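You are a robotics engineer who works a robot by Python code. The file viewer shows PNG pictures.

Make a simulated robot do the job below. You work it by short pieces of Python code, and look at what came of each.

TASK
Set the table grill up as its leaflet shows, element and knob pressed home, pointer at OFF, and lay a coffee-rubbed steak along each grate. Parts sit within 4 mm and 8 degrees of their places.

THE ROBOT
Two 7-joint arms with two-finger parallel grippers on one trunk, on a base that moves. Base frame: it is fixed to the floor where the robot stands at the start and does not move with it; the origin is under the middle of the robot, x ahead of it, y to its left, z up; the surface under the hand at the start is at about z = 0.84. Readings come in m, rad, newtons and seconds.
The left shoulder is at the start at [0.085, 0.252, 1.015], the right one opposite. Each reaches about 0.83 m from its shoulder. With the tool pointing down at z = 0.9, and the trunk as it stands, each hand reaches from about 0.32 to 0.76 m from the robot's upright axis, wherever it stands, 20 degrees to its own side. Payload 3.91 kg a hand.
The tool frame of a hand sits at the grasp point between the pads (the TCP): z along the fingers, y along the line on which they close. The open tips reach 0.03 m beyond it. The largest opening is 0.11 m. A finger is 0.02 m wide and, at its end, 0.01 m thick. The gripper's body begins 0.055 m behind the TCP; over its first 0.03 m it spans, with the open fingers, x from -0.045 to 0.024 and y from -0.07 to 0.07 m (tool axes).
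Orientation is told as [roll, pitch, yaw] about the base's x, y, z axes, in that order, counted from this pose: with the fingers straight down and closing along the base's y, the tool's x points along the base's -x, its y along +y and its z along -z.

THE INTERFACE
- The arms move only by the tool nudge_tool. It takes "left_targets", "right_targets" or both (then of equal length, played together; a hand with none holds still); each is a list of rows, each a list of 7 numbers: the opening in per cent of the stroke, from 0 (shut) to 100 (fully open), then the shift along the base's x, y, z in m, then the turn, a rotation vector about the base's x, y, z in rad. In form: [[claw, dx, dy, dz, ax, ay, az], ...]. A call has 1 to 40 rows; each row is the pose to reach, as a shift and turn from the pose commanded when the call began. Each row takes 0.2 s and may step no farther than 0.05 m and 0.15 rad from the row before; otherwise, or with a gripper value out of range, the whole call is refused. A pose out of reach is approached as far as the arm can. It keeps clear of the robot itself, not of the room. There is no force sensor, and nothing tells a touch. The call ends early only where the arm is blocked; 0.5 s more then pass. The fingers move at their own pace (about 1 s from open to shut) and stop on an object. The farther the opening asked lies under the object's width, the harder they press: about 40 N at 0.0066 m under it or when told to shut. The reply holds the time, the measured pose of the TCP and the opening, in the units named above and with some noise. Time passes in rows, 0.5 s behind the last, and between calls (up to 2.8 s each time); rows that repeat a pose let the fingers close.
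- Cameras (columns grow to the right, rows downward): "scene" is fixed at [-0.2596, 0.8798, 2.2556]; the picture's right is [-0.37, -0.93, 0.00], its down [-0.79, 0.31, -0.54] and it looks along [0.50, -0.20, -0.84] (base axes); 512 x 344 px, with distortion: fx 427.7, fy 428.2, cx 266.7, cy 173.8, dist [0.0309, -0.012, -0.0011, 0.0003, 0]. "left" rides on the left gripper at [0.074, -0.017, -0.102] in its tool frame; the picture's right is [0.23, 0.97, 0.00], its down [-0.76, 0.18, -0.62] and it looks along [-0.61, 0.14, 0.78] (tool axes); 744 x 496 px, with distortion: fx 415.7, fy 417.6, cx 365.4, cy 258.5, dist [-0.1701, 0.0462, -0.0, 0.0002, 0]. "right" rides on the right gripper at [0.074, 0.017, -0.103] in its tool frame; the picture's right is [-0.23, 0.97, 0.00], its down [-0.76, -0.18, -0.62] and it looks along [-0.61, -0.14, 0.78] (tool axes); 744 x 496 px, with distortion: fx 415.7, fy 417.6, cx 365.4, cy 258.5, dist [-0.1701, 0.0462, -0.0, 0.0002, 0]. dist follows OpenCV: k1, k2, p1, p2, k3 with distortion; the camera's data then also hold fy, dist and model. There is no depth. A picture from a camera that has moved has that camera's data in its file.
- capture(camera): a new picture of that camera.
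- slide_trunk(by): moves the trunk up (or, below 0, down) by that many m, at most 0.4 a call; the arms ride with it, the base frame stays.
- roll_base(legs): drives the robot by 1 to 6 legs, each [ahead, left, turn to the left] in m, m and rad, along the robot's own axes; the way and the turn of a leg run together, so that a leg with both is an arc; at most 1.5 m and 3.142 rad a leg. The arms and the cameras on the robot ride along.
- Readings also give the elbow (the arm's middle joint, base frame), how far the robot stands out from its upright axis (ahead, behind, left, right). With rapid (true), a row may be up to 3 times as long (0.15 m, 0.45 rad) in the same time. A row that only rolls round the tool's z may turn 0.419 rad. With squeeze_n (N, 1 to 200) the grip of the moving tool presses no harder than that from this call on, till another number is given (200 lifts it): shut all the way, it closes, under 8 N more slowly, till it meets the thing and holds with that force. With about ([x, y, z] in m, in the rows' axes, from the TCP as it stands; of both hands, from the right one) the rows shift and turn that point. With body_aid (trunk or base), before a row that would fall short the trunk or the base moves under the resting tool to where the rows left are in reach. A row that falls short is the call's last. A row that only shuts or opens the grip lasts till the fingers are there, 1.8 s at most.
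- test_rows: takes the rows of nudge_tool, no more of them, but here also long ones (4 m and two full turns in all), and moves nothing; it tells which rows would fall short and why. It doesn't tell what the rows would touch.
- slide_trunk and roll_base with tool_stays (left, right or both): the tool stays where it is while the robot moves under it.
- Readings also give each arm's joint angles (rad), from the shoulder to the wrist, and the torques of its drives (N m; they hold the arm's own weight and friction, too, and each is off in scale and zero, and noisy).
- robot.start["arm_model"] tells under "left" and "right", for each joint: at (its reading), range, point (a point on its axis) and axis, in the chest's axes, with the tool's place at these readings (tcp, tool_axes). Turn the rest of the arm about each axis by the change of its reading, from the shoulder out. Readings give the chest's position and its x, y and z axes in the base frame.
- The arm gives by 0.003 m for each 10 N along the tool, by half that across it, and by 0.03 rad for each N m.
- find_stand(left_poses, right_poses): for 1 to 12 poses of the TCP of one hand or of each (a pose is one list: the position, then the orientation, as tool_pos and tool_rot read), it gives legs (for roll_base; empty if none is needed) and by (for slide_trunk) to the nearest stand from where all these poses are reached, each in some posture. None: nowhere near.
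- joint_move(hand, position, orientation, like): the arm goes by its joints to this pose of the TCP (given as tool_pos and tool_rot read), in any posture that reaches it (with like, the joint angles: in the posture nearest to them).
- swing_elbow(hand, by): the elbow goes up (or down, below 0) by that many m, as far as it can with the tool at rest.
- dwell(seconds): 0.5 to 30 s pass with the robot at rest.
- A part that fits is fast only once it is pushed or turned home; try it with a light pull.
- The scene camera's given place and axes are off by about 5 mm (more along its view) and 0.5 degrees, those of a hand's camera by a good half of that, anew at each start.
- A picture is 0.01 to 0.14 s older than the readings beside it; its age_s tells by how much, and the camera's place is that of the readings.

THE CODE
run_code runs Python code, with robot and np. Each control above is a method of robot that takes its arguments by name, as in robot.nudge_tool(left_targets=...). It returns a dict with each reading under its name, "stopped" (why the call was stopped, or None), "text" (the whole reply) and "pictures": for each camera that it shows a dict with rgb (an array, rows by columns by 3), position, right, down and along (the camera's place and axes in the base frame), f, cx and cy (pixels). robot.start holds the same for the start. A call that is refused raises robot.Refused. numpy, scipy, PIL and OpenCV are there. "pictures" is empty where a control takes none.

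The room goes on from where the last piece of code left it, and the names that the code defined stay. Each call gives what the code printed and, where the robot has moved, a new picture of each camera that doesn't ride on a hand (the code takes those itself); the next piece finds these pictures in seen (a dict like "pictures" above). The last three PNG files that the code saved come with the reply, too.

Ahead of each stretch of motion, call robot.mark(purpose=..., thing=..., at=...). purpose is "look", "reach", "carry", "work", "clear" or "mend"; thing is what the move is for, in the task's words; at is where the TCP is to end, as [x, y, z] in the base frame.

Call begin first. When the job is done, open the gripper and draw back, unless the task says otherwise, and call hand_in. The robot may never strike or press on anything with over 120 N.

Request:
begin()

```text
The code runs in /workdir/runs/start0.
t: 0.0
left_tool_pos: [0.3985, 0.413, 1.182]
left_tool_rot: [0.001, 0.0, 0.002]
left_gripper_width: 0.1099
left_joint angles: [0.518, 2.286, 0.578, 1.538, 2.328, -1.934, 0.367]
left_joint torques: [7.72, 10.49, 5.82, -3.69, 0.1, -0.07, -0.16]
left_elbow: [0.1299, 0.491, 1.2417]
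right_tool_pos: [0.4305, 0.0391, 1.1649]
right_tool_rot: [0.001, -0.002, 0.002]
right_gripper_width: 0.11
right_joint angles: [2.78, 0.0, -1.288, 1.185, -1.068, 2.011, -1.754]
right_joint torques: [15.83, 4.83, 6.46, -2.13, -0.07, -0.32, -0.12]
right_elbow: [0.3567, -0.2239, 1.2113]
trunk travel left (down, up): [-0.275, 0.239]
robot x, y, heading: [0.0046, 0.0003, -0.002]
stands out: [0.476, 0.319, 0.57, 0.313]
chest position: [0.0682, 0.0009, 1.0261]
chest axes: [[0.82, 0.0, -0.5723], [0.0, 1.0, 0.0], [0.5723, 0.0, 0.82]]
at 0 s; pictures: scene
```

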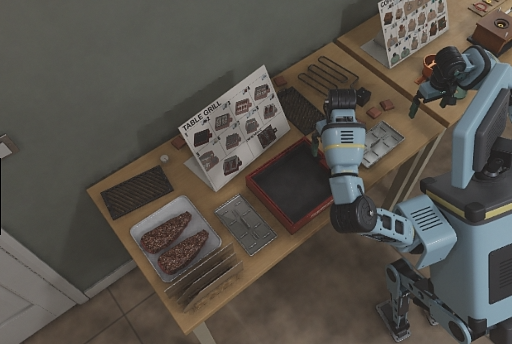

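```python
from PIL import Image
import cv2, os
print(robot.start.keys())
print(robot.start["arm_model"])
def save(p, name, scale=1):
    im = Image.fromarray(p['rgb'])
    if scale!=1: im = im.resize((int(im.width*scale), int(im.height*scale)), Image.LANCZOS)
    im.save(name)
pics={}
for c in ['scene','left','right']:
    r = robot.capture(camera=c)
    p = r['pictures'][c]
    pics[c]=p
    print(c, {k:v for k,v in p.items() if k!='rgb'})
save(pics['scene'],'scene.png',3)
save(pics['left'],'left.png',2)
save(pics['right'],'right.png',2)
```

```text
dict_keys(['stopped', 'text', 't', 'left_tool_pos', 'left_tool_rot', 'left_gripper_width', 'left_joint angles', 'left_joint torques', 'left_elbow', 'right_tool_pos', 'right_tool_rot', 'right_gripper_width', 'right_joint angles', 'right_joint torques', 'right_elbow', 'trunk travel left (down, up)', 'robot x, y, heading', 'stands out', 'chest position', 'chest axes', 'pictures', 'arm_model'])
{'left': {'at': [0.51889, 2.28725, 0.5784, 1.53816, 2.32879, -1.93435, 0.36669], 'range': [[-1.15192, 2.96706], [-0.40143, 2.56563], [-2.56563, 2.56563], [0.03491, 2.51327], [-2.86234, 2.86234], [-2.00713, 2.00713], [-3.00197, 3.00197]], 'point': [[0.02, 0.182, 0.0], [0.02, 0.252, 0.0], [-0.0125, 0.3273, 0.0569], [-0.0727, 0.4922, 0.213], [-0.0327, 0.4823, 0.3071], [0.0742, 0.4125, 0.4725], [0.1058, 0.4125, 0.4274]], 'axis': [[0.0, -1.0, 0.0], [0.8684, 0.0, 0.4959], [0.3256, -0.7542, -0.5702], [0.7879, 0.5498, -0.2773], [-0.5118, 0.3342, -0.7915], [-0.293, -0.9339, -0.2049], [-0.5729, -0.0002, 0.8197]], 'slides': [False, False, False, False, False, False, False], 'tcp': [0.1831, 0.4125, 0.3167], 'tool_axes': [[-0.8197, -0.0011, -0.5729], [-0.001, 1.0, -0.0005], [0.5729, 0.0002, -0.8197]]}, 'right': {'at': [2.78101, -0.00052, -1.28893, 1.18473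, -1.06744, 2.00992, -1.75423], 'range': [[-1.15192, 2.96706], [-0.40143, 2.56563], [-2.56563, 2.56563], [0.03491, 2.51327], [-2.86234, 2.86234], [-2.00713, 2.00713], [-3.00197, 3.00197]], 'point': [[0.02, -0.182, 0.0], [0.02, -0.252, 0.0], [0.0552, -0.2519, 0.0934], [0.1296, -0.223, 0.3143], [0.1317, -0.1463, 0.3828], [0.109, 0.0396, 0.4753], [0.1406, 0.0396, 0.4302]], 'axis': [[0.0, -1.0, 0.0], [0.9357, 0.0, -0.3529], [0.3529, 0.0006, 0.9357], [-0.8987, -0.2782, 0.3391], [-0.1085, 0.89, 0.4428], [-0.8058, 0.1821, -0.5635], [0.5731, -0.0002, -0.8195]], 'slides': [False, False, False, False, False, False, False], 'tcp': [0.2179, 0.0396, 0.3195], 'tool_axes': [[-0.8195, -0.0002, -0.5731], [-0.0001, 1.0, -0.0003], [0.5731, -0.0002, -0.8195]]}}
scene {'position': array([-0.2596,  0.8798,  2.2556]), 'right': array([-0.3693, -0.9293,  0.    ]), 'down': array([-0.785 ,  0.3119, -0.5352]), 'along': array([ 0.4973, -0.1976, -0.8447]), 'f': 427.7, 'cx': 266.7, 'cy': 173.8, 'fy': 428.2, 'dist': array([ 0.0309, -0.012 , -0.0011,  0.0003,  0.    ]), 'model': 'radial', 'age_s': 0.05}
left {'position': array([0.3263, 0.3964, 1.2843]), 'right': array([-2.301e-01,  9.732e-01,  9.000e-04]), 'down': array([0.7604, 0.1792, 0.6242]), 'along': array([ 0.6073,  0.1444, -0.7812]), 'f': 415.7, 'cx': 365.4, 'cy': 258.5, 'fy': 417.6, 'dist': array([-0.1701,  0.0462, -0.    ,  0.0002,  0.    ]), 'model': 'radial', 'age_s': 0.02}
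right {'position': array([0.3579, 0.0571, 1.2683]), 'right': array([0.227 , 0.9739, 0.001 ]), 'down': array([ 0.7616, -0.1781,  0.6232]), 'along': array([ 0.6071, -0.1407, -0.7821]), 'f': 415.7, 'cx': 365.4, 'cy': 258.5, 'fy': 417.6, 'dist': array([-0.1701,  0.0462, -0.    ,  0.0002,  0.    ]), 'model': 'radial', 'age_s': 0.04}
at 0 s; pictures: scene.png, left.png, right.png
```

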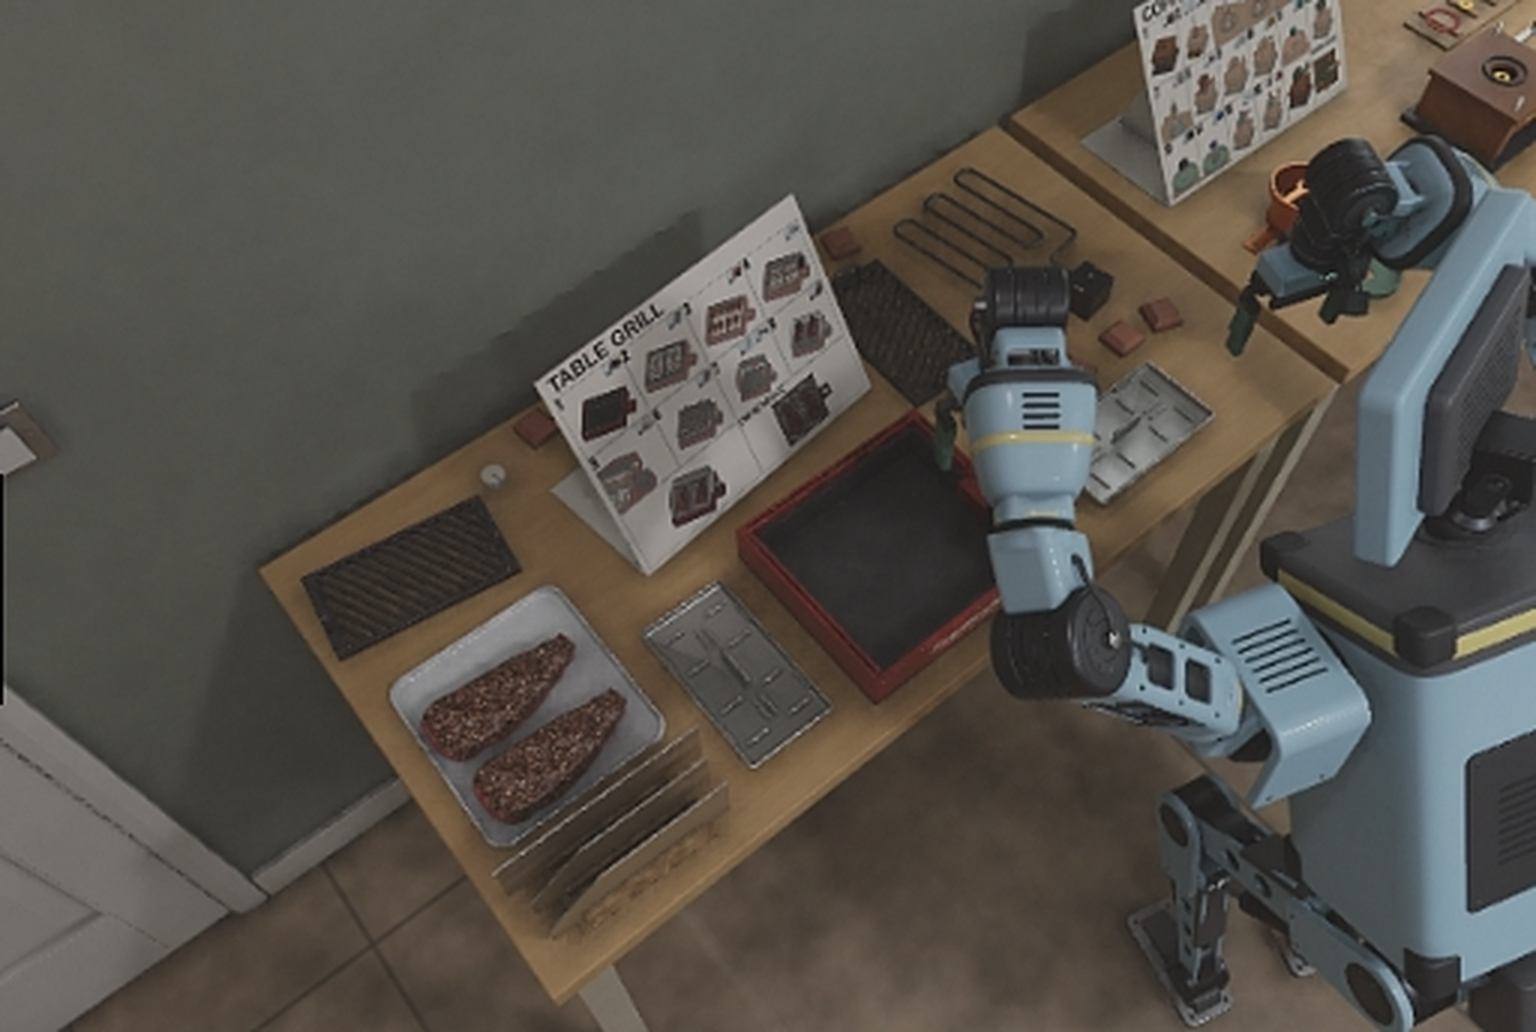

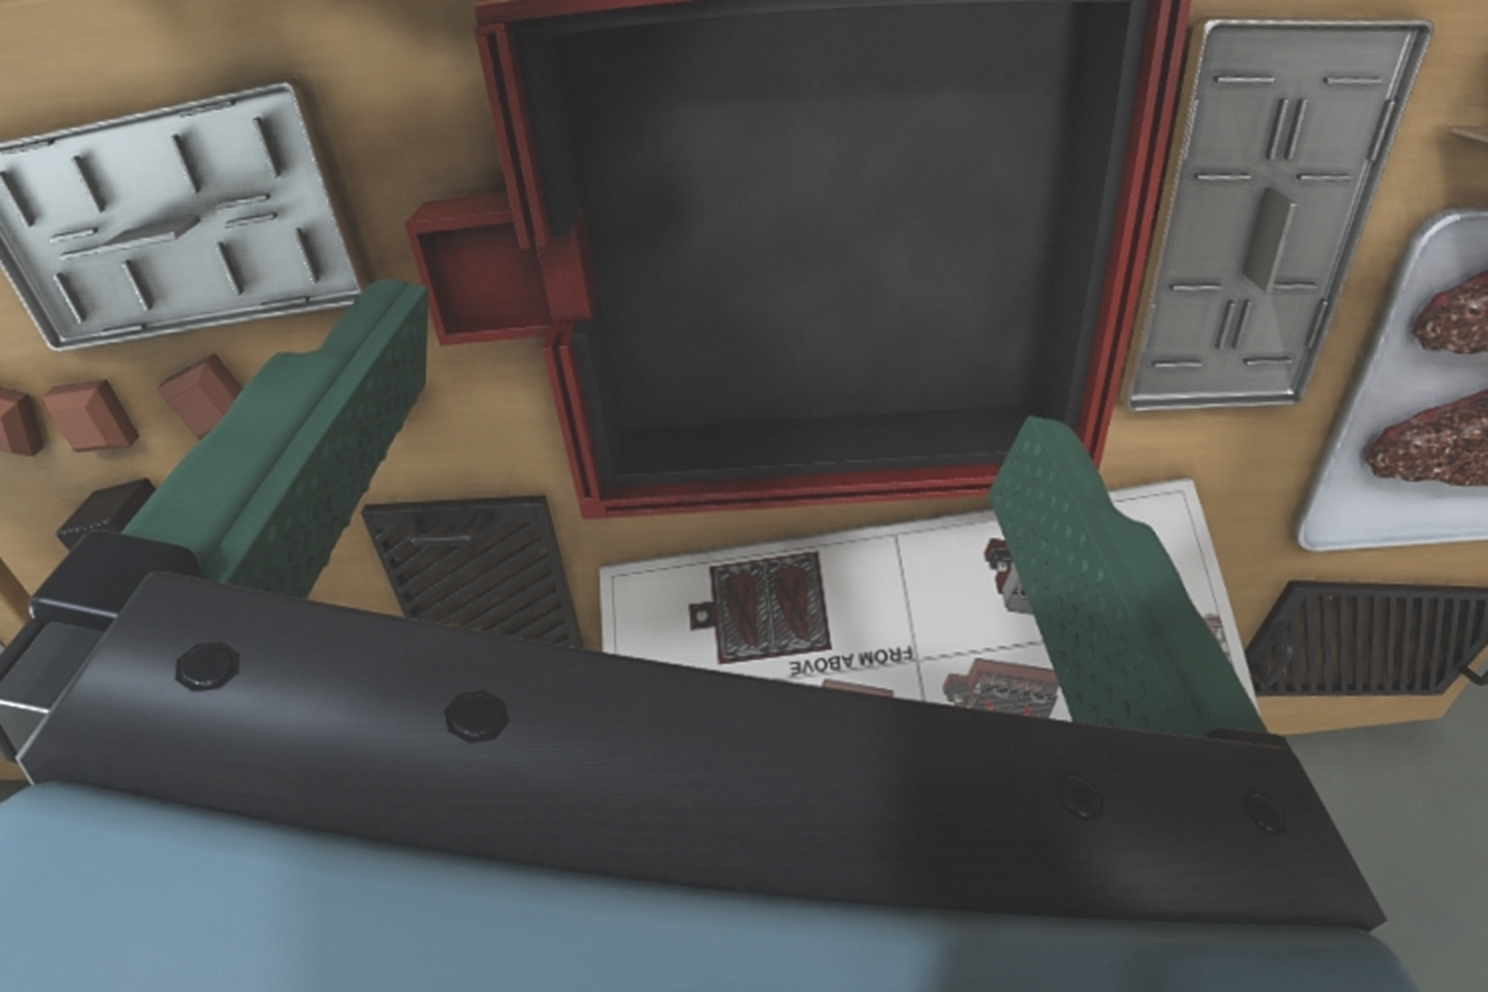

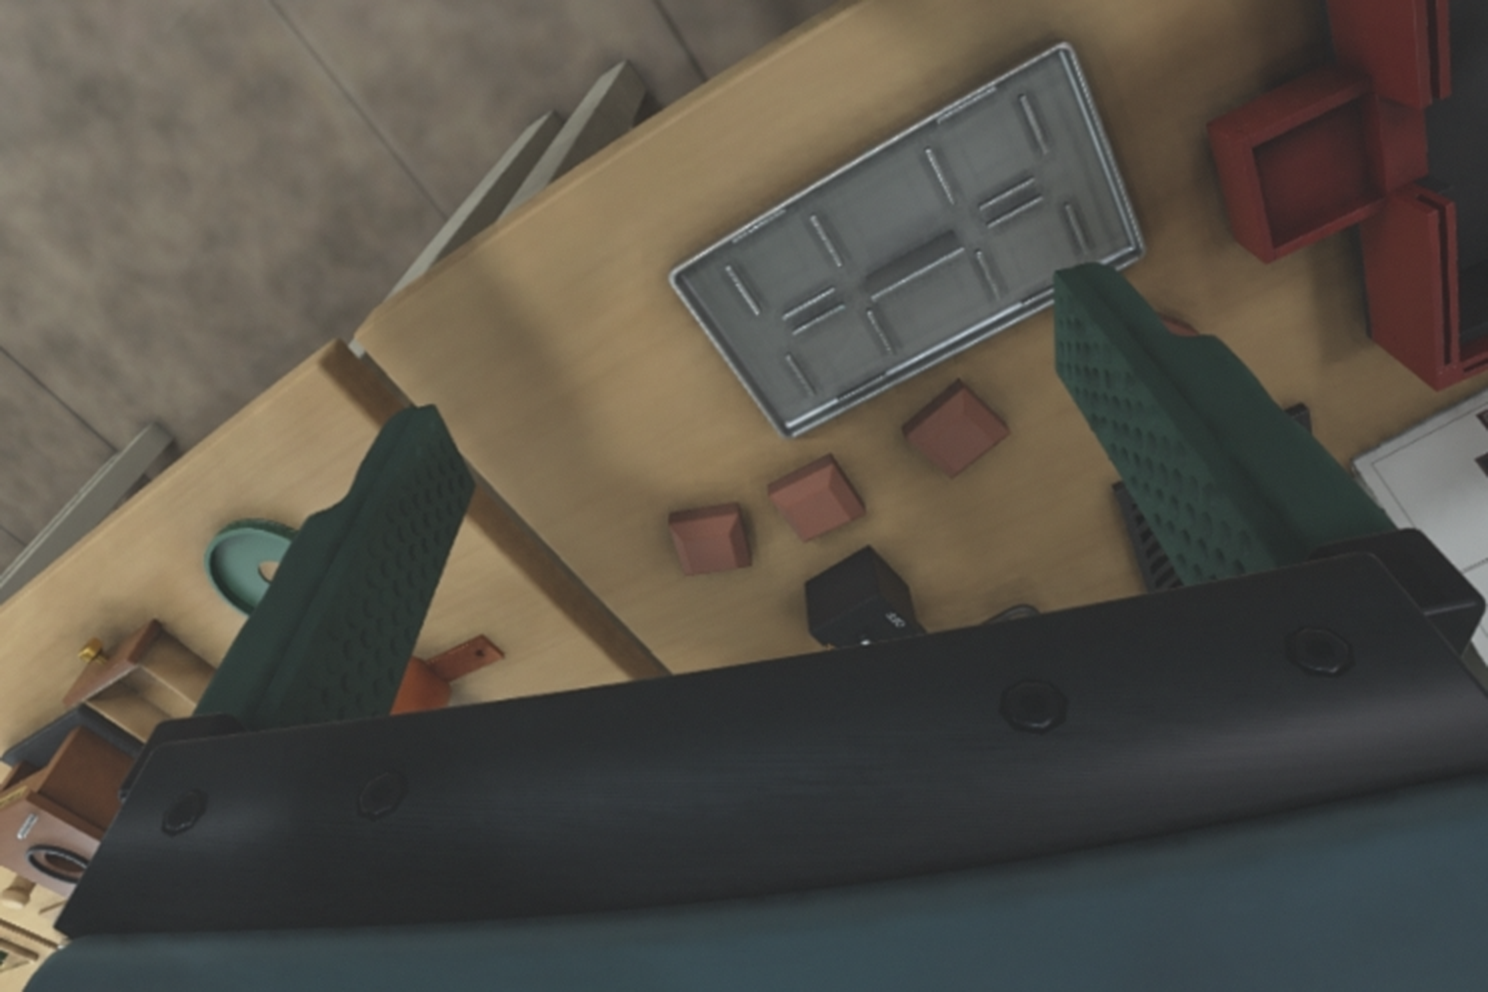

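```python
from scipy.spatial.transform import Rotation as Rot
np.set_printoptions(precision=4, suppress=True, linewidth=160)
def K_(p): return np.array([[p['f'],0,p['cx']],[0,p['fy'],p['cy']],[0,0,1.]])
def Rc(p):
    M=np.array([p['right'],p['down'],p['along']],float)
    U,S,Vt=np.linalg.svd(M); return U@Vt
def ray(p,uv):
    uv=np.array(uv,float).reshape(-1,1,2)
    n=cv2.undistortPointsIter(uv,K_(p),np.array(p['dist'],float),None,None,(cv2.TERM_CRITERIA_COUNT|cv2.TERM_CRITERIA_EPS,100,1e-10)).reshape(-1,2)
    d=np.c_[n,np.ones(len(n))]@Rc(p)
    return d/np.linalg.norm(d,axis=1,keepdims=True)
def onz(p,uv,z):
    d=ray(p,uv); o=np.array(p['position'])
    t=(z-o[2])/d[:,2]
    return (o+d*t[:,None]).squeeze()
def proj(p,X):
    X=np.array(X,float).reshape(-1,3)
    c=(X-p['position'])@Rc(p).T
    x=c[:,0]/c[:,2]; y=c[:,1]/c[:,2]
    k1,k2,p1,p2,k3=p['dist']; r2=x*x+y*y
    rad=1+k1*r2+k2*r2**2+k3*r2**3
    xd=x*rad+2*p1*x*y+p2*(r2+2*x*x); yd=y*rad+p1*(r2+2*y*y)+2*p2*x*y
    return np.c_[p['f']*xd+p['cx'],p['fy']*yd+p['cy']].squeeze()
def tri(obs):
    A=np.zeros((3,3));b=np.zeros(3);L=[]
    for p,uv in obs:
        d=ray(p,uv)[0];o=np.array(p['position']);M=np.eye(3)-np.outer(d,d);A+=M;b+=M@o;L.append((M,o))
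    X=np.linalg.solve(A,b)
    return X,[round(float(np.linalg.norm(M@(X-o))),4) for M,o in L]
def grab(c,n=1):
    ps=[robot.capture(camera=c)['pictures'][c] for i in range(n)]
    p=dict(ps[-1])
    if n>1:
        p['rgb']=np.clip(np.mean([q['rgb'].astype(float) for q in ps],0)+.5,0,255).astype(np.uint8)
        for k in ['position','right','down','along']: p[k]=np.mean([q[k] for q in ps],0)
    return p
def crop(p,box,name,scale=4,gamma=1.0,grid=0):
    x0,y0,x1,y1=box
    a=p['rgb'][y0:y1,x0:x1].astype(float)/255
    a=(a**gamma*255).astype(np.uint8)
    im=cv2.resize(a,None,fx=scale,fy=scale,interpolation=cv2.INTER_CUBIC)
    if grid:
        for x in range((x0//grid+1)*grid,x1,grid):
            X=int((x-x0+.5)*scale); cv2.line(im,(X,0),(X,12),(255,255,0),1); cv2.putText(im,str(x),(X+2,22),0,0.4,(255,255,0),1)
        for y in range((y0//grid+1)*grid,y1,grid):
            Y=int((y-y0+.5)*scale); cv2.line(im,(0,Y),(12,Y),(255,255,0),1); cv2.putText(im,str(y),(14,Y+4),0,0.4,(255,255,0),1)
    Image.fromarray(im).save(name)
def ortho(p,z,xr,yr,name=None,res=0.0005,gamma=1.0,grid=0.05):
    # top view: picture up = +x, left = +y
    xs=np.arange(xr[1],xr[0],-res); ys=np.arange(yr[1],yr[0],-res)
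    Y,X=np.meshgrid(ys,xs)
    P=np.c_[X.ravel(),Y.ravel(),np.full(X.size,z)]
    uv=proj(p,P).astype(np.float32)
    c=(P-p['position'])@Rc(p).T
    bad=(c[:,2]<=0)|((c[:,0]**2+c[:,1]**2)>c[:,2]**2*2.2)
    uv[bad]=-100
    im=cv2.remap(p['rgb'],uv[:,0].reshape(X.shape),uv[:,1].reshape(X.shape),cv2.INTER_CUBIC)
    im=((im/255.)**gamma*255).astype(np.uint8)
    raw=im.copy()
    if grid:
        for x in np.arange(np.ceil(xr[0]/grid)*grid,xr[1],grid):
            r=int(round((xr[1]-x)/res)); cv2.putText(im,'%.3f'%x,(2,r-2),0,0.4,(255,255,0),1)
            for y in np.arange(np.ceil(yr[0]/grid)*grid,yr[1],grid):
                c_=int(round((yr[1]-y)/res)); cv2.drawMarker(im,(c_,r),(0,255,255),cv2.MARKER_CROSS,7,1)
        for y in np.arange(np.ceil(yr[0]/grid)*grid,yr[1],grid):
            c_=int(round((yr[1]-y)/res)); cv2.putText(im,'%.3f'%y,(c_+2,12),0,0.4,(255,255,0),1)
    if name: Image.fromarray(im).save(name)
    return raw
S0=grab('scene',12); L0=grab('left',6); R0=grab('right',6)
ortho(S0,0.84,(0.2,0.95),(-0.25,1.1),'o.png',res=0.0009,gamma=0.75,grid=0.1)
crop(S0,(165,55,305,200),'leaf.png',8,0.8)
for nm,uv in dict(bl=(647/3,577/3),br=(871/3,385/3)).items(): print(nm,onz(S0,uv,0.84))
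```

```text
bl [0.568  0.7603 0.84  ]
br [0.7469 0.3731 0.84  ]
at 0 s; pictures: o.png, leaf.png
```

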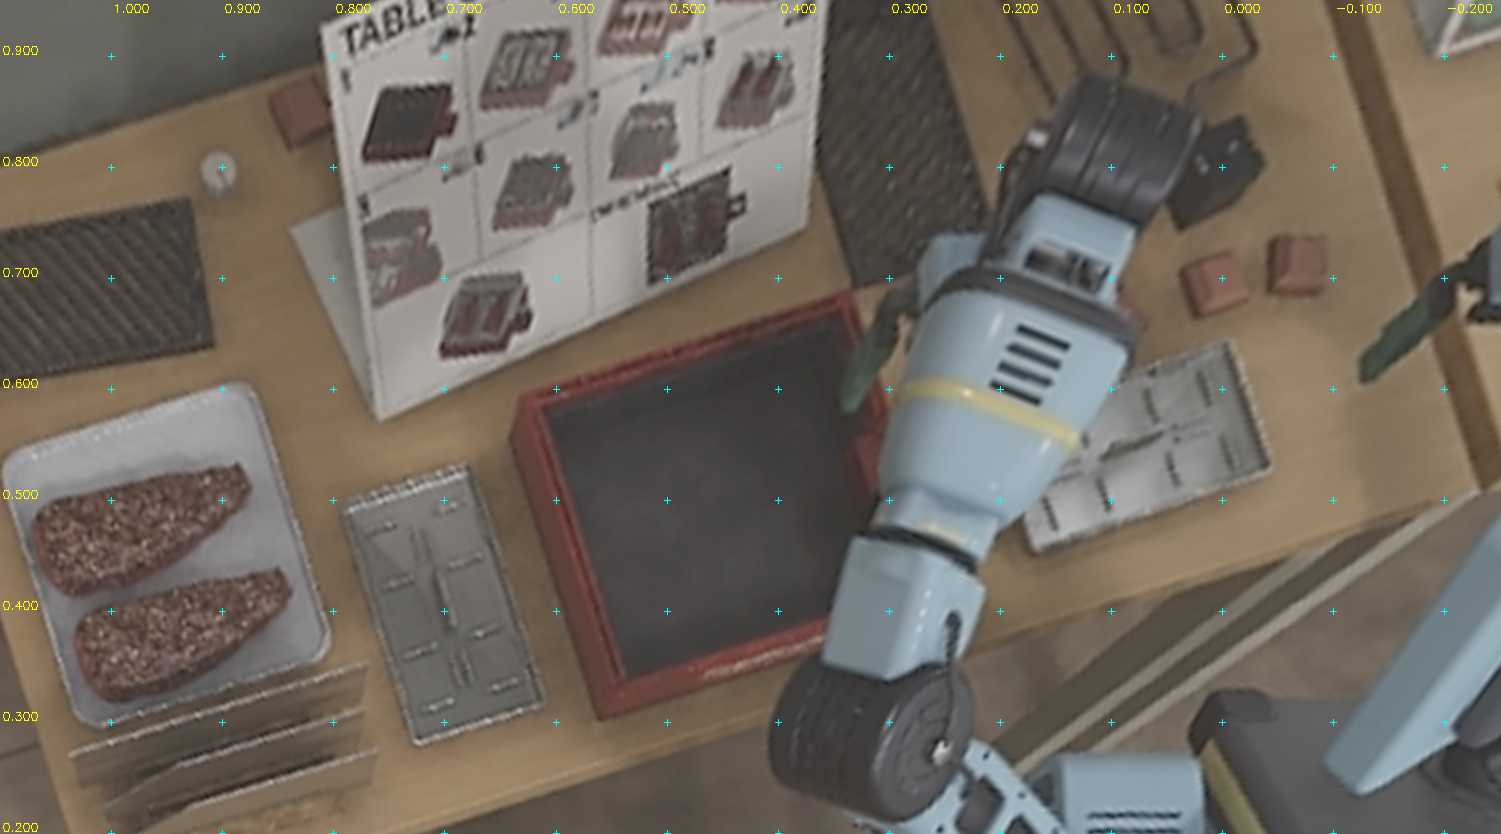

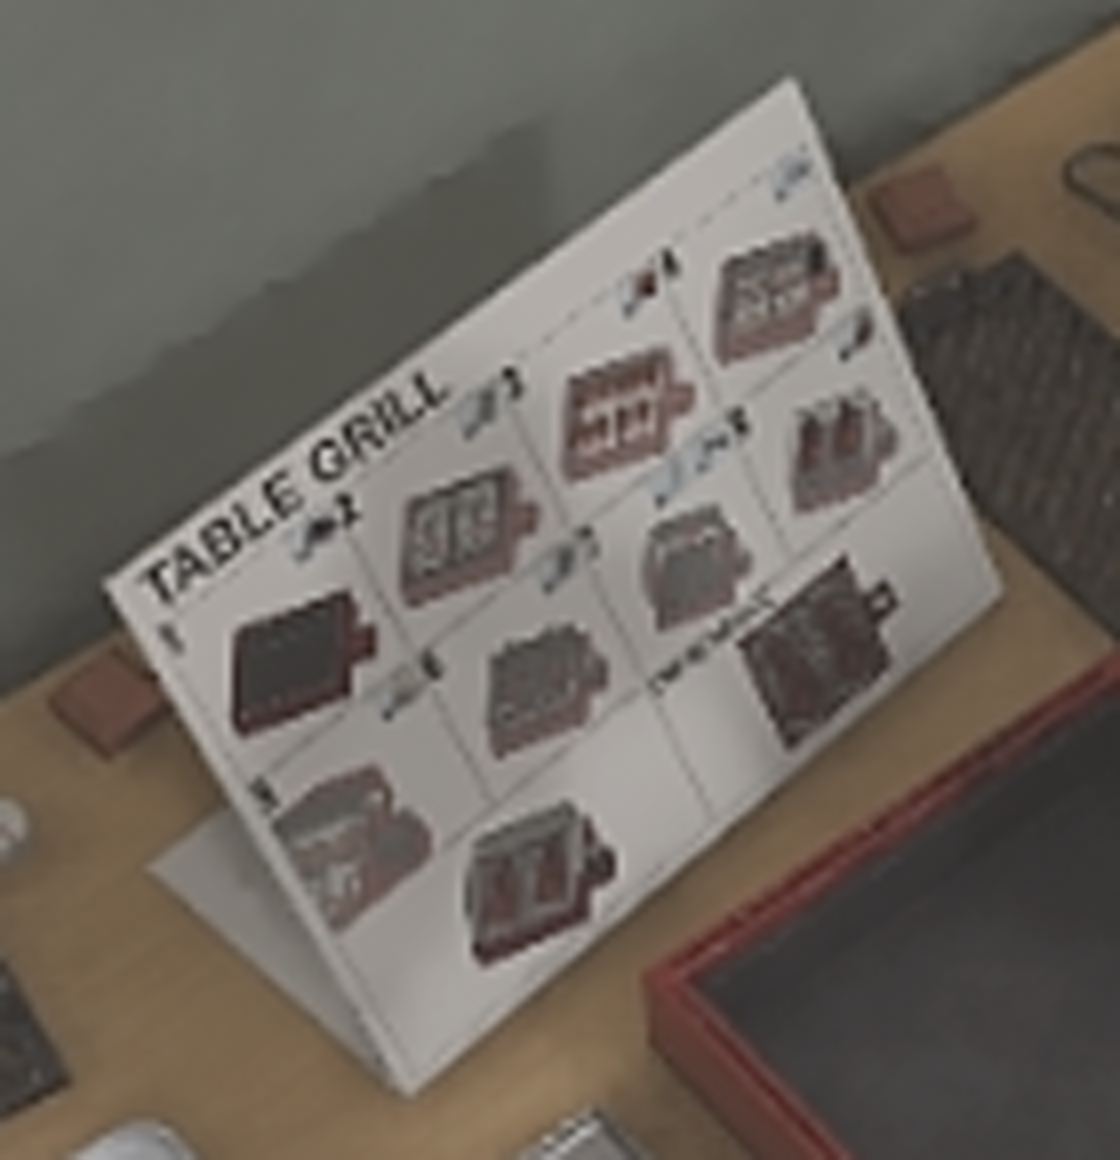

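```python
ortho(S0,0.84,(0.05,1.25),(-0.35,1.4),'o.png',res=0.0011,gamma=0.75,grid=0.1)
ortho(L0,0.84,(0.2,0.95),(-0.15,1.1),'ol.png',res=0.0008,gamma=0.75,grid=0.1)
ortho(R0,0.84,(0.3,0.95),(-0.35,0.5),'or.png',res=0.0006,gamma=0.75,grid=0.1)
print(tri([(S0,(165+410/8-.5,55+1095/8-.5)),(L0,(1193/2-.25,479/2-.25))]))
print(tri([(S0,(165+1002/8-.5,55+592/8-.5)),(L0,(600/2-.25,567/2-.25)),(R0,(1353/2,462/2))]))
```

```text
(array([0.5531, 0.761 , 0.867 ]), [0.0025, 0.0025])
(array([0.7221, 0.3909, 0.8639]), [0.0082, 0.0076, 0.0022])
at 0 s; pictures: o.png, ol.png, or.png
```

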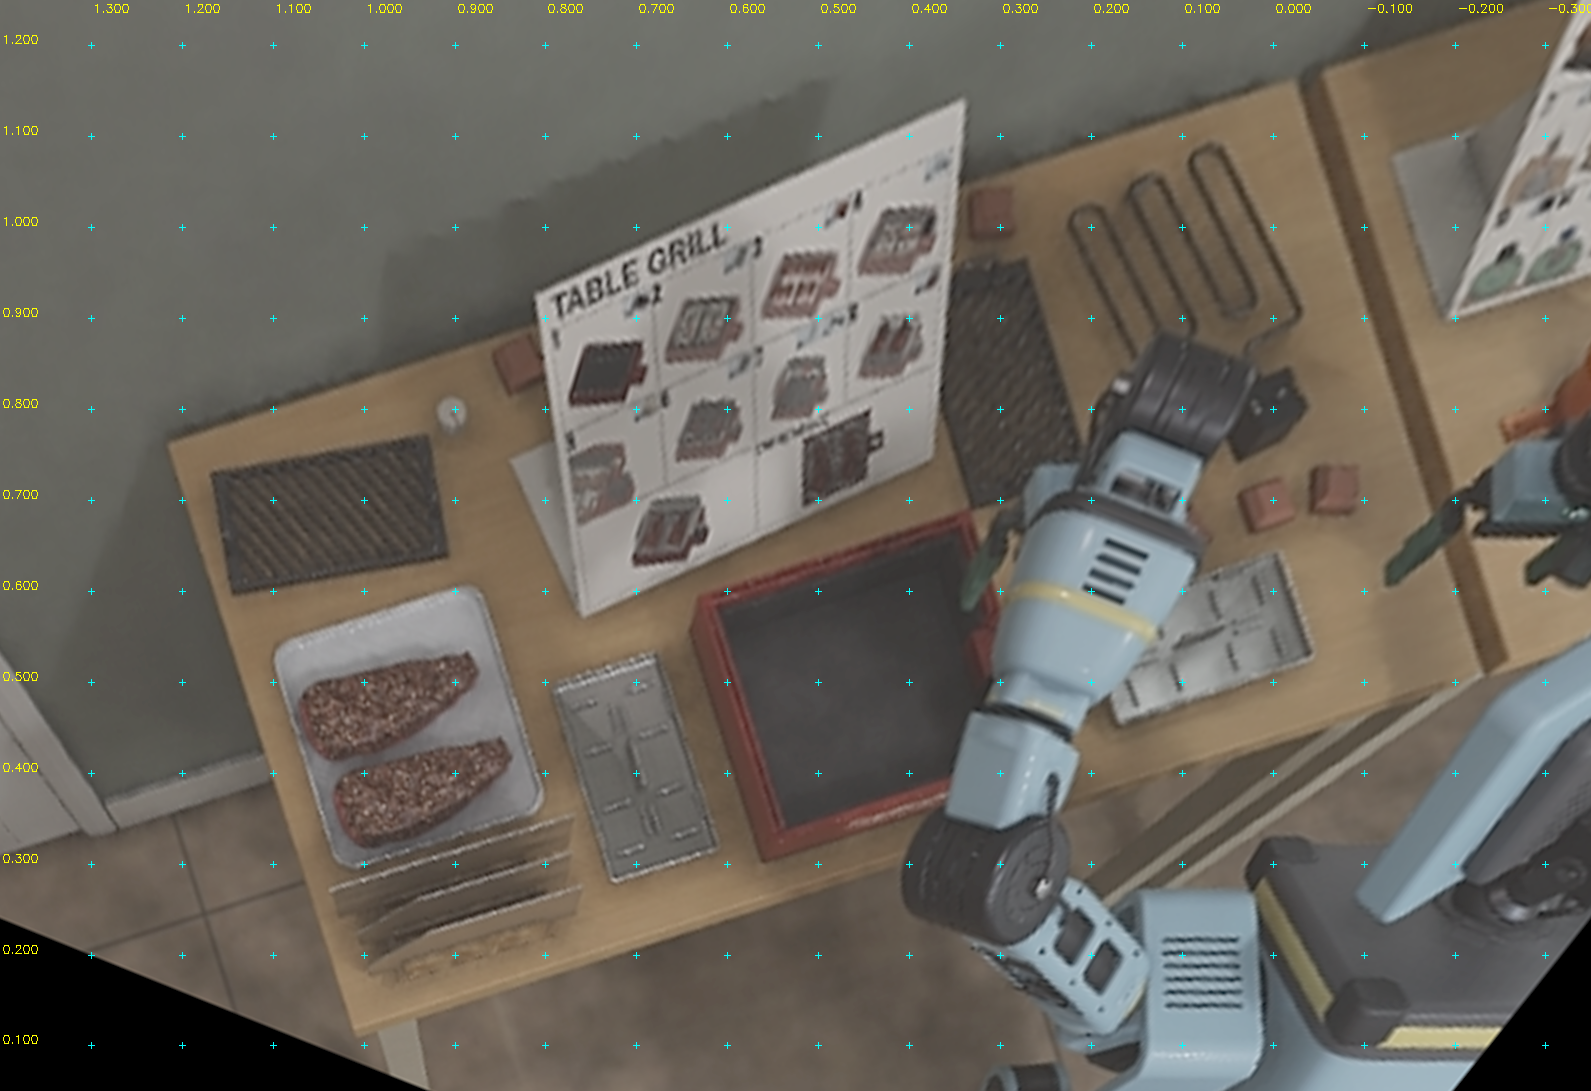

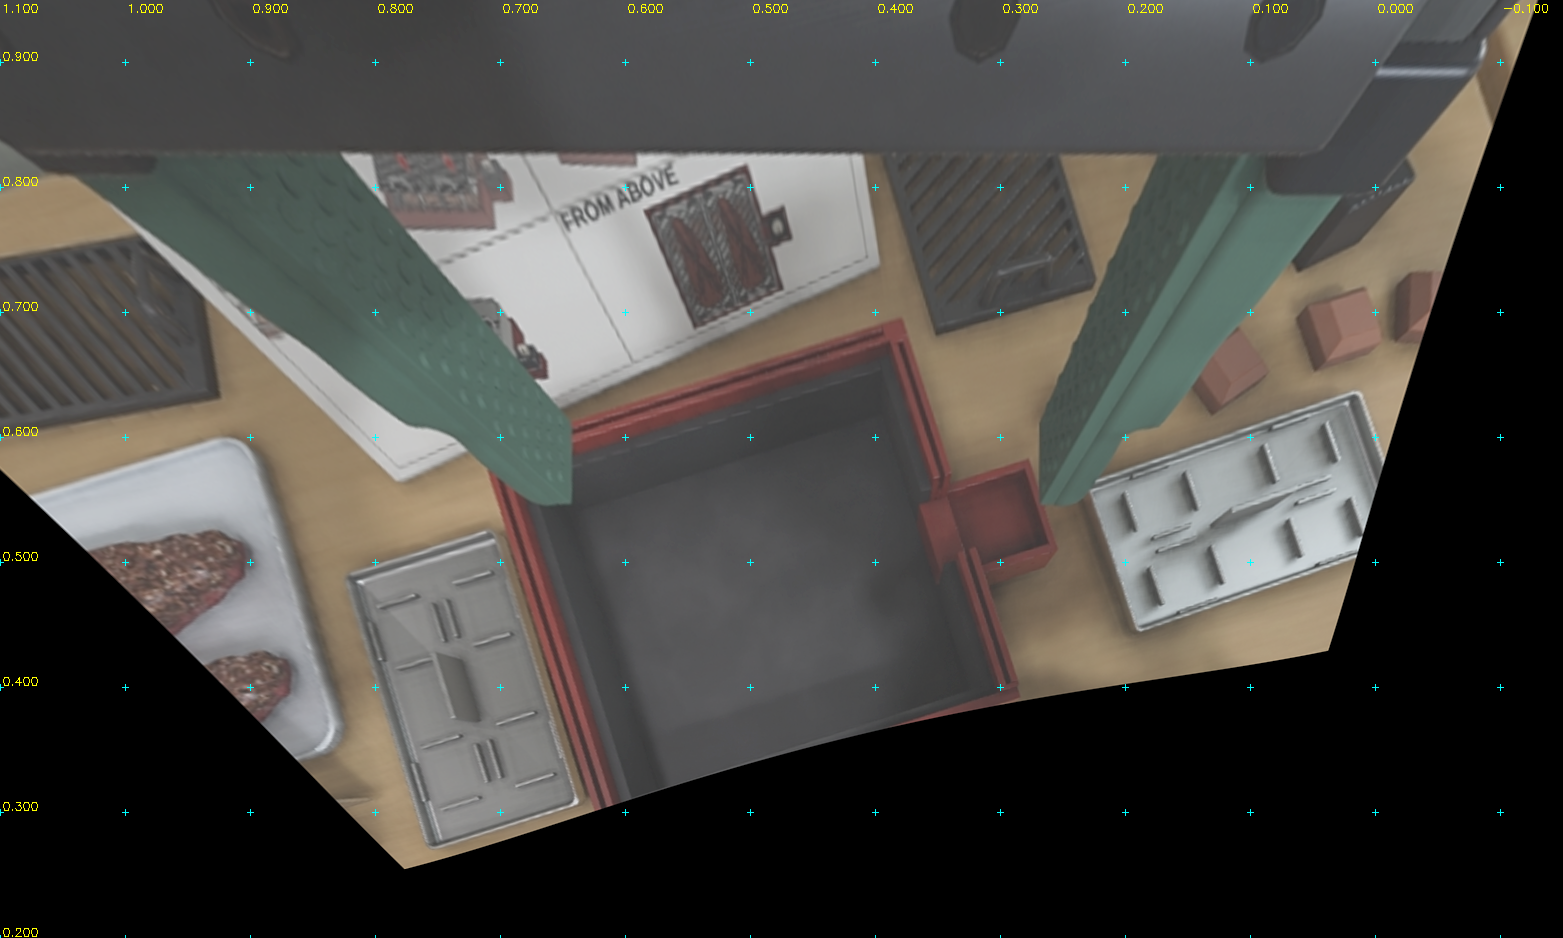

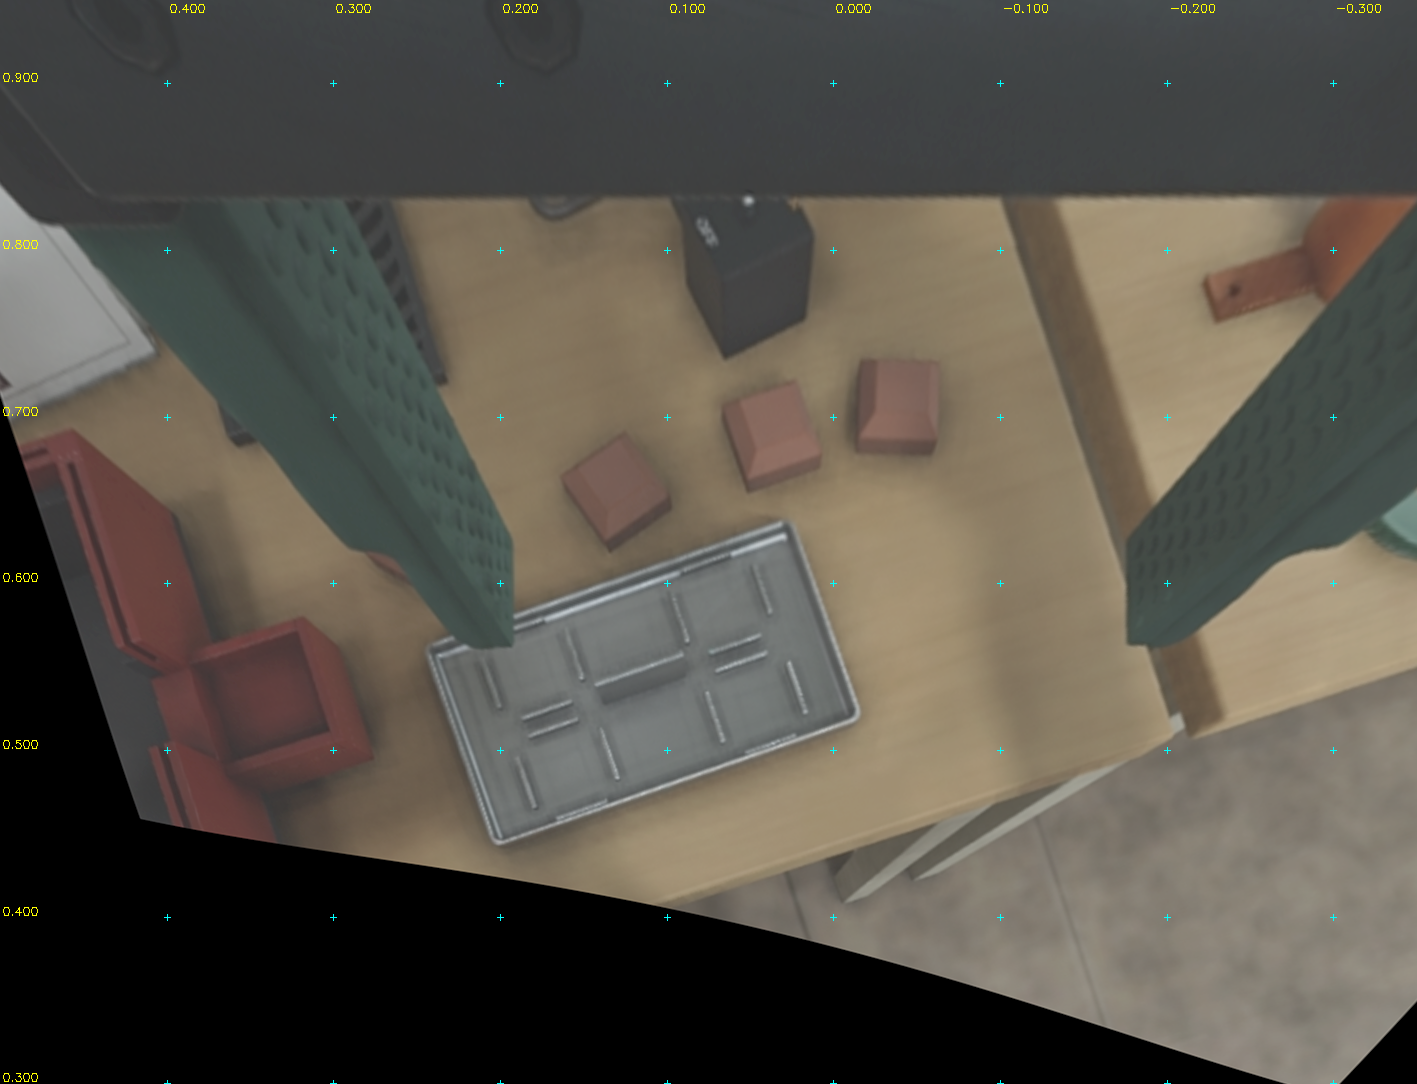

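```python
from scipy.optimize import least_squares
cs=np.array([(410,1095),(1002,592),(792,75),(103,585)])/8+[165-.5,55-.5]
def leafpts(q):
    x,y,yaw,tilt,w,h=q
    u=np.array([np.cos(yaw),np.sin(yaw),0]); v=np.array([-np.sin(yaw),np.cos(yaw),0]); up=u*np.sin(tilt)+np.array([0,0,np.cos(tilt)])
    c=np.array([x,y,0.85])
    return np.array([c+v*w/2,c-v*w/2,c-v*w/2+up*h,c+v*w/2+up*h])
s=least_squares(lambda q:(proj(S0,leafpts(q))-cs).ravel(),[0.64,0.57,0.4,0.3,0.42,0.3])
print(s.x,s.fun); LP=leafpts(s.x); print(LP, LP.mean(0))
print('feet',onz(S0,[(1200/3,1020/3),(1150/3,910/3),(1300/3,970/3)],0.0))
print('knee', tri([(S0,(1185/3,800/3))]) if False else onz(S0,(1185/3,800/3),0.45))
R_DOWN=np.array([[-1,0,0],[0,1,0],[0,0,-1.]])
def toolR(rpy): return Rot.from_euler('xyz',rpy).as_matrix()@R_DOWN
def rpy_of(R): return Rot.from_matrix(R@R_DOWN.T).as_euler('xyz')
CAM={'left':dict(t=np.array([0.074,-0.017,-0.102])),'right':dict(t=np.array([0.074,0.017,-0.103]))}
for h,p in (('left',L0),('right',R0)):
    Rt=toolR(robot.start[h+'_tool_rot']); CAM[h]['R']=Rc(p)@Rt
    print(h,Rt.T@(p['position']-robot.start[h+'_tool_pos']),CAM[h]['R'])
def campose(h,pos,R):
    p=dict(L0 if h=='left' else R0); M=CAM[h]['R']@R.T
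    p['position']=np.array(pos)+R@CAM[h]['t']; p['right'],p['down'],p['along']=M
    return p
for pos,rpy in [([0.47,0.50,1.13],[0,-0.75,0.25]),([0.47,0.50,1.16],[0,-0.75,0.2]),([0.50,0.50,1.17],[0,-0.7,0.2])]:
    p=campose('left',pos,toolR(rpy)); print(p['position'],p['along'],'\n',proj(p,LP))
```

```text
[0.6529 0.5696 0.4302 0.5334 0.4209 0.2978] [-0.2601  0.3038  0.146  -0.21   -0.1807  0.1408  0.2771 -0.2289]
[[0.5652 0.7609 0.85  ]
 [0.7407 0.3783 0.85  ]
 [0.8783 0.4414 1.1064]
 [0.7028 0.824  1.1064]] [0.7217 0.6011 0.9782]
feet [[-0.088   0.0967  0.    ]
 [ 0.1002  0.0818  0.    ]
 [-0.0801 -0.1027  0.    ]]
knee [0.1488 0.113  0.45  ]
left [ 0.0722 -0.0164 -0.1023] [[ 0.2282  0.9736  0.    ]
 [-0.7608  0.1783 -0.6241]
 [-0.6076  0.1424  0.7814]]
right [ 0.0724  0.0182 -0.1035] [[-0.2289  0.9734  0.0004]
 [-0.7624 -0.179  -0.6218]
 [-0.6052 -0.1427  0.7832]]
[0.3544 0.4529 1.1542] [ 0.9116  0.3797 -0.1576] 
 [[614.9775  33.1974]
 [189.9114 -22.658 ]
 [186.4082 253.952 ]
 [539.6396 309.2413]]
[0.3522 0.4588 1.1842] [ 0.9294  0.3337 -0.1576] 
 [[628.7515   3.1998]
 [211.0379 -36.4645]
 [208.6128 233.6381]
 [559.5687 284.8842]]
[0.3835 0.459  1.2003] [ 0.9205  0.3319 -0.2062] 
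 [[644.2489  -7.6427]
 [214.2686 -45.0576]
 [207.5699 236.918 ]
 [578.2671 286.8839]]
at 0 s; pictures: none, as the robot has not moved
```

```python
from scipy.spatial.transform import Slerp
ST={'r':robot.start}
CMD={h:dict(p=np.array(robot.start[h+'_tool_pos'],float),R=toolR(robot.start[h+'_tool_rot']),g=100.) for h in ('left','right')}
def meas(h,r=None):
    r=r or ST['r']; return np.array(r[h+'_tool_pos']),toolR(r[h+'_tool_rot'])
def plan(h,wps,vmax=0.045,wmax=0.135,blend=True,start=None):
    """wps: list of (pos,R,grip[,step]) ; returns list of absolute (p,R,g)"""
    c=start or CMD[h]; p0,R0_,g0=c['p'],c['R'],c['g']; out=[]
    for w in wps:
        p1=p0 if w[0] is None else np.array(w[0],float); R1=R0_ if w[1] is None else w[1]; g1=g0 if w[2] is None else w[2]
        v=w[3] if len(w)>3 else vmax
        rv=Rot.from_matrix(R1@R0_.T).as_rotvec()
        n=int(max(1,np.ceil(np.linalg.norm(p1-p0)/v-1e-6),np.ceil(np.linalg.norm(rv)/wmax-1e-6)))
        for i in range(1,n+1):
            s=i/n; out.append((p0+(p1-p0)*s,Rot.from_rotvec(rv*s).as_matrix()@R0_,g1))
        p0,R0_,g0=p1,R1,g1
    return out
def rows_of(h,path,c=None):
    c=c or CMD[h]
    return [[float(g)]+[float(x) for x in (p-c['p'])]+[float(x) for x in Rot.from_matrix(R@c['R'].T).as_rotvec()] for p,R,g in path]
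def report(r,hs=('left','right')):
    ST['r']=r
    if r.get('stopped'): print('STOPPED:',r['stopped'])
    for h in hs:
        p,R=meas(h,r)
        print(h,'pos',p,'rpy',np.array(r[h+'_tool_rot']),'w',r[h+'_gripper_width'],'err mm',np.round((p-CMD[h]['p'])*1000,1),'deg',np.round(np.degrees(Rot.from_matrix(R@CMD[h]['R'].T).as_rotvec()),2))
        print('   q',np.array(r[h+'_joint angles']),'tau',np.array(r[h+'_joint torques']))
def test(h,wps,**k):
    path=plan(h,wps,vmax=1,wmax=2.5); r=robot.test_rows(**{h+'_targets':rows_of(h,path)},**k); print(r['text']); return r
def run(h,path,**k):
    for i in range(0,len(path),40):
        seg=path[i:i+40]
        r=robot.nudge_tool(**{h+'_targets':rows_of(h,seg)},**k)
        CMD[h]=dict(p=seg[-1][0].copy(),R=seg[-1][1].copy(),g=seg[-1][2])
        if r.get('stopped'): break
    report(r,(h,)); return r
def go(h,wps,vmax=0.045,wmax=0.135,**k): return run(h,plan(h,wps,vmax,wmax),**k)
def look_pose(h,cpos,target,row_deg,roll=0):
    d=np.array(target)-cpos; d/=np.linalg.norm(d)
    right=np.cross([0,0,1.],d); right/=np.linalg.norm(right); down=np.cross(d,right)
    M=np.array([right,down,d]); M=Rot.from_rotvec(d*roll).apply(M)
    M=Rot.from_rotvec(-M[0]*np.radians(row_deg)).apply(M)
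    R=M.T@CAM[h]['R']
    return cpos-R@CAM[h]['t'],R
pA,RA=look_pose('left',np.array([0.455,0.48,1.15]),LP.mean(0),15)
print(pA,rpy_of(RA),proj(campose('left',pA,RA),LP))
r=test('left',[(pA,RA,100)])
print(r.keys())
```

```text
[0.5657 0.5299 1.1121] [ 0.1643 -0.6093  0.1444] [[627.3479 -31.6485]
 [104.2837 -29.6128]
 [140.7335 318.6715]
 [591.6661 318.4557]]
every row is in reach
dict_keys(['stopped', 'text', 'every row is in reach', 'pictures'])
at 0 s; pictures: scene
```

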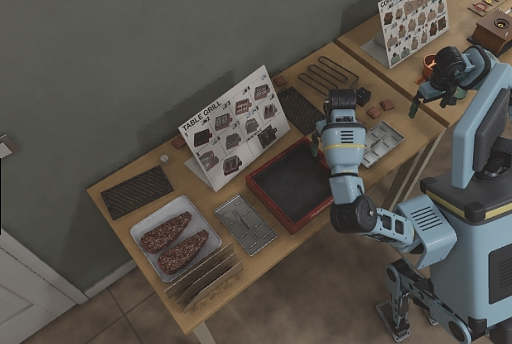

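```python
pA,RA=look_pose('left',np.array([0.45,0.485,1.15]),LP.mean(0),12.5)
print(pA,rpy_of(RA),proj(campose('left',pA,RA),LP))
robot.mark(purpose='look',thing='leaflet',at=pA.tolist())
r=go('left',[(pA,RA,100)])
LA=grab('left',8)
a=dict(LA); a['rgb']=LA['rgb'][::-1,::-1].copy()
crop(a,(80,130,680,496),'leafA.png',3,0.9)
```

```text
[0.5603 0.5318 1.1073] [ 0.1511 -0.571   0.1293] [[621.3653 -13.8401]
 [112.3474  -1.8686]
 [145.3126 335.7781]
 [595.3874 334.0768]]
left pos [0.558  0.5323 1.1065] rpy [ 0.15  -0.566  0.127] w 0.1099 err mm [-2.3  0.5 -0.8] deg [-0.09  0.28 -0.17]
   q [ 0.333  2.149  0.489  1.489  1.787 -1.267  0.384] tau [10.91 12.8   7.22 -3.26 -0.22  0.54 -0.16]
at 2 s; pictures: scene, leafA.png
```

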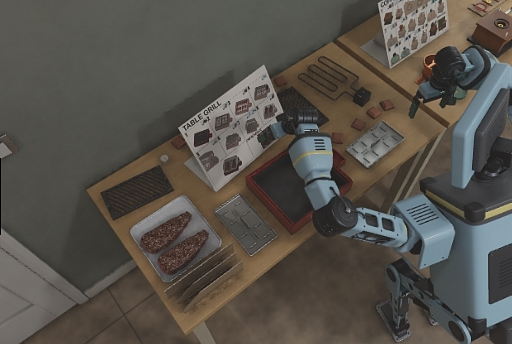

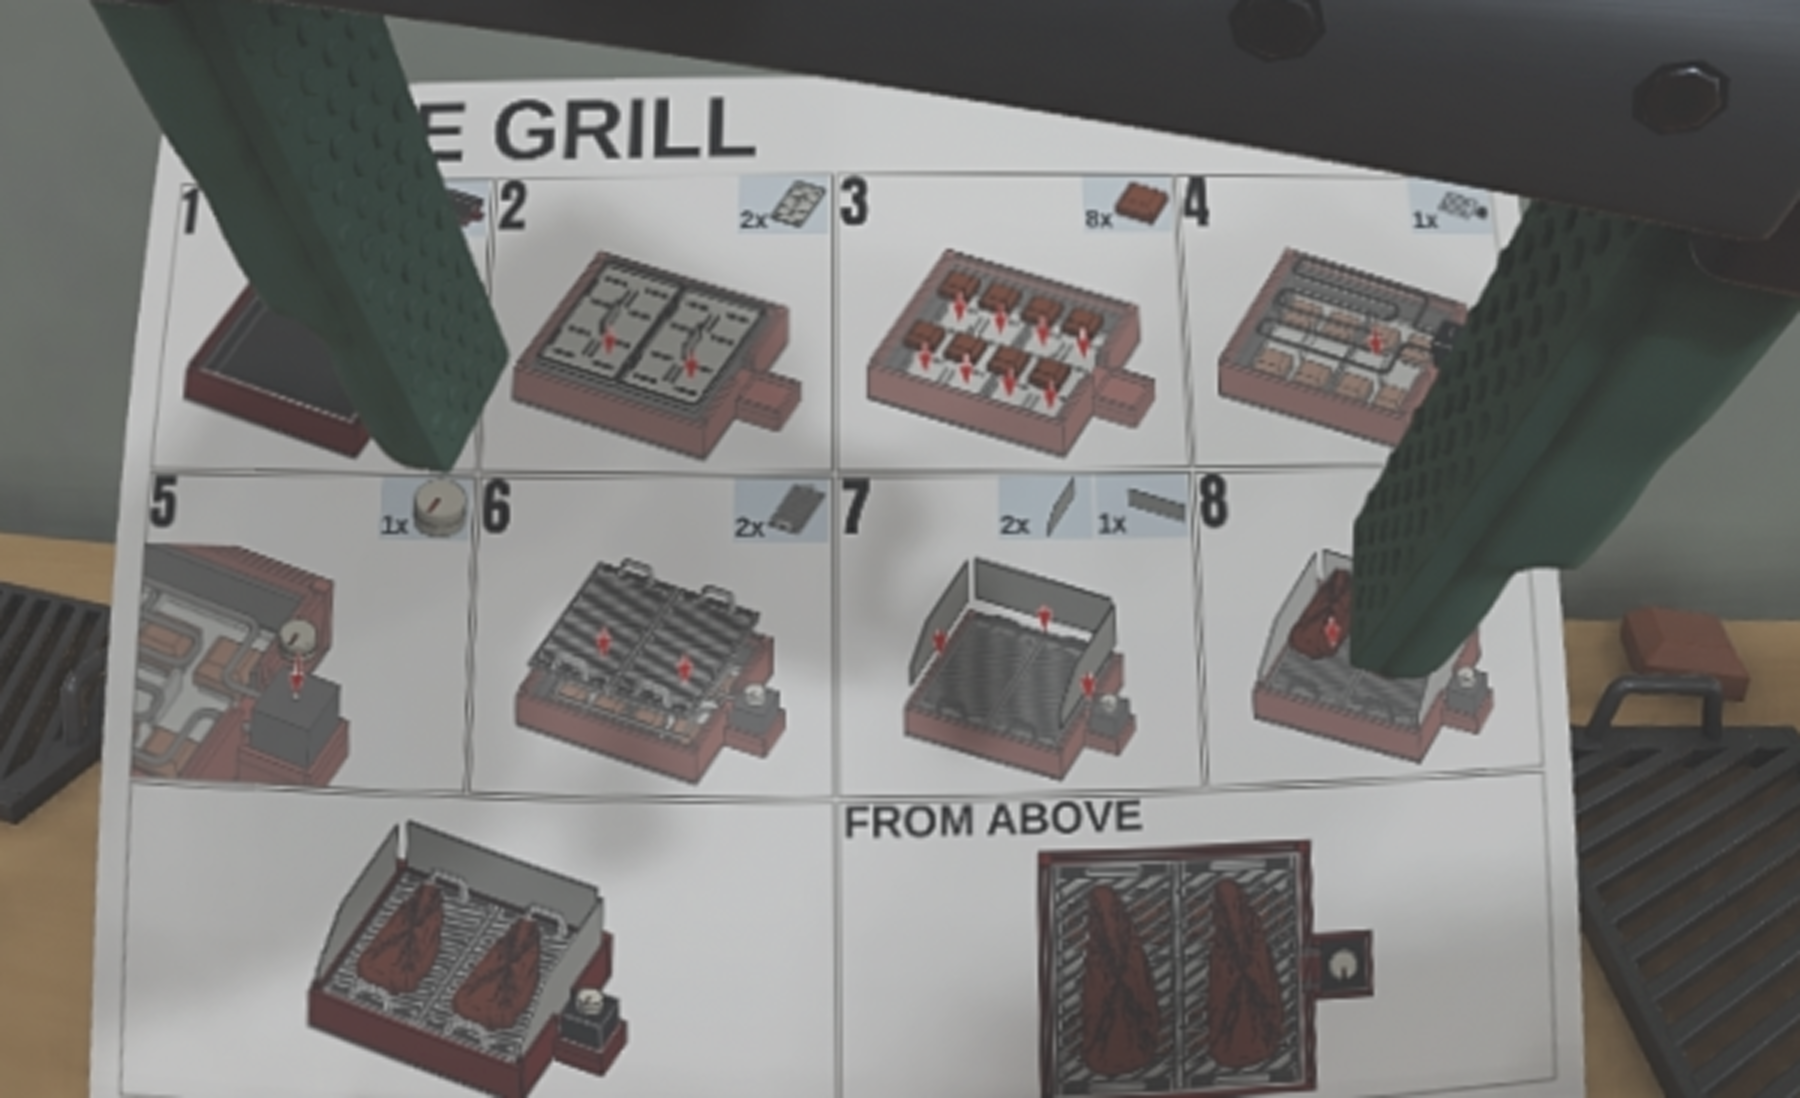

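```python
S1=grab('scene',12)
ortho(S1,0.85,(0.35,1.2),(-0.25,0.6),'o.png',res=0.0008,gamma=0.75,grid=0.1)
crop(a,(230,180,600,400),'leafB.png',5,0.9)
crop(a,(110,380,600,496),'leafC.png',4,0.8)
```

```text
at 2 s; pictures: o.png, leafB.png, leafC.png
```

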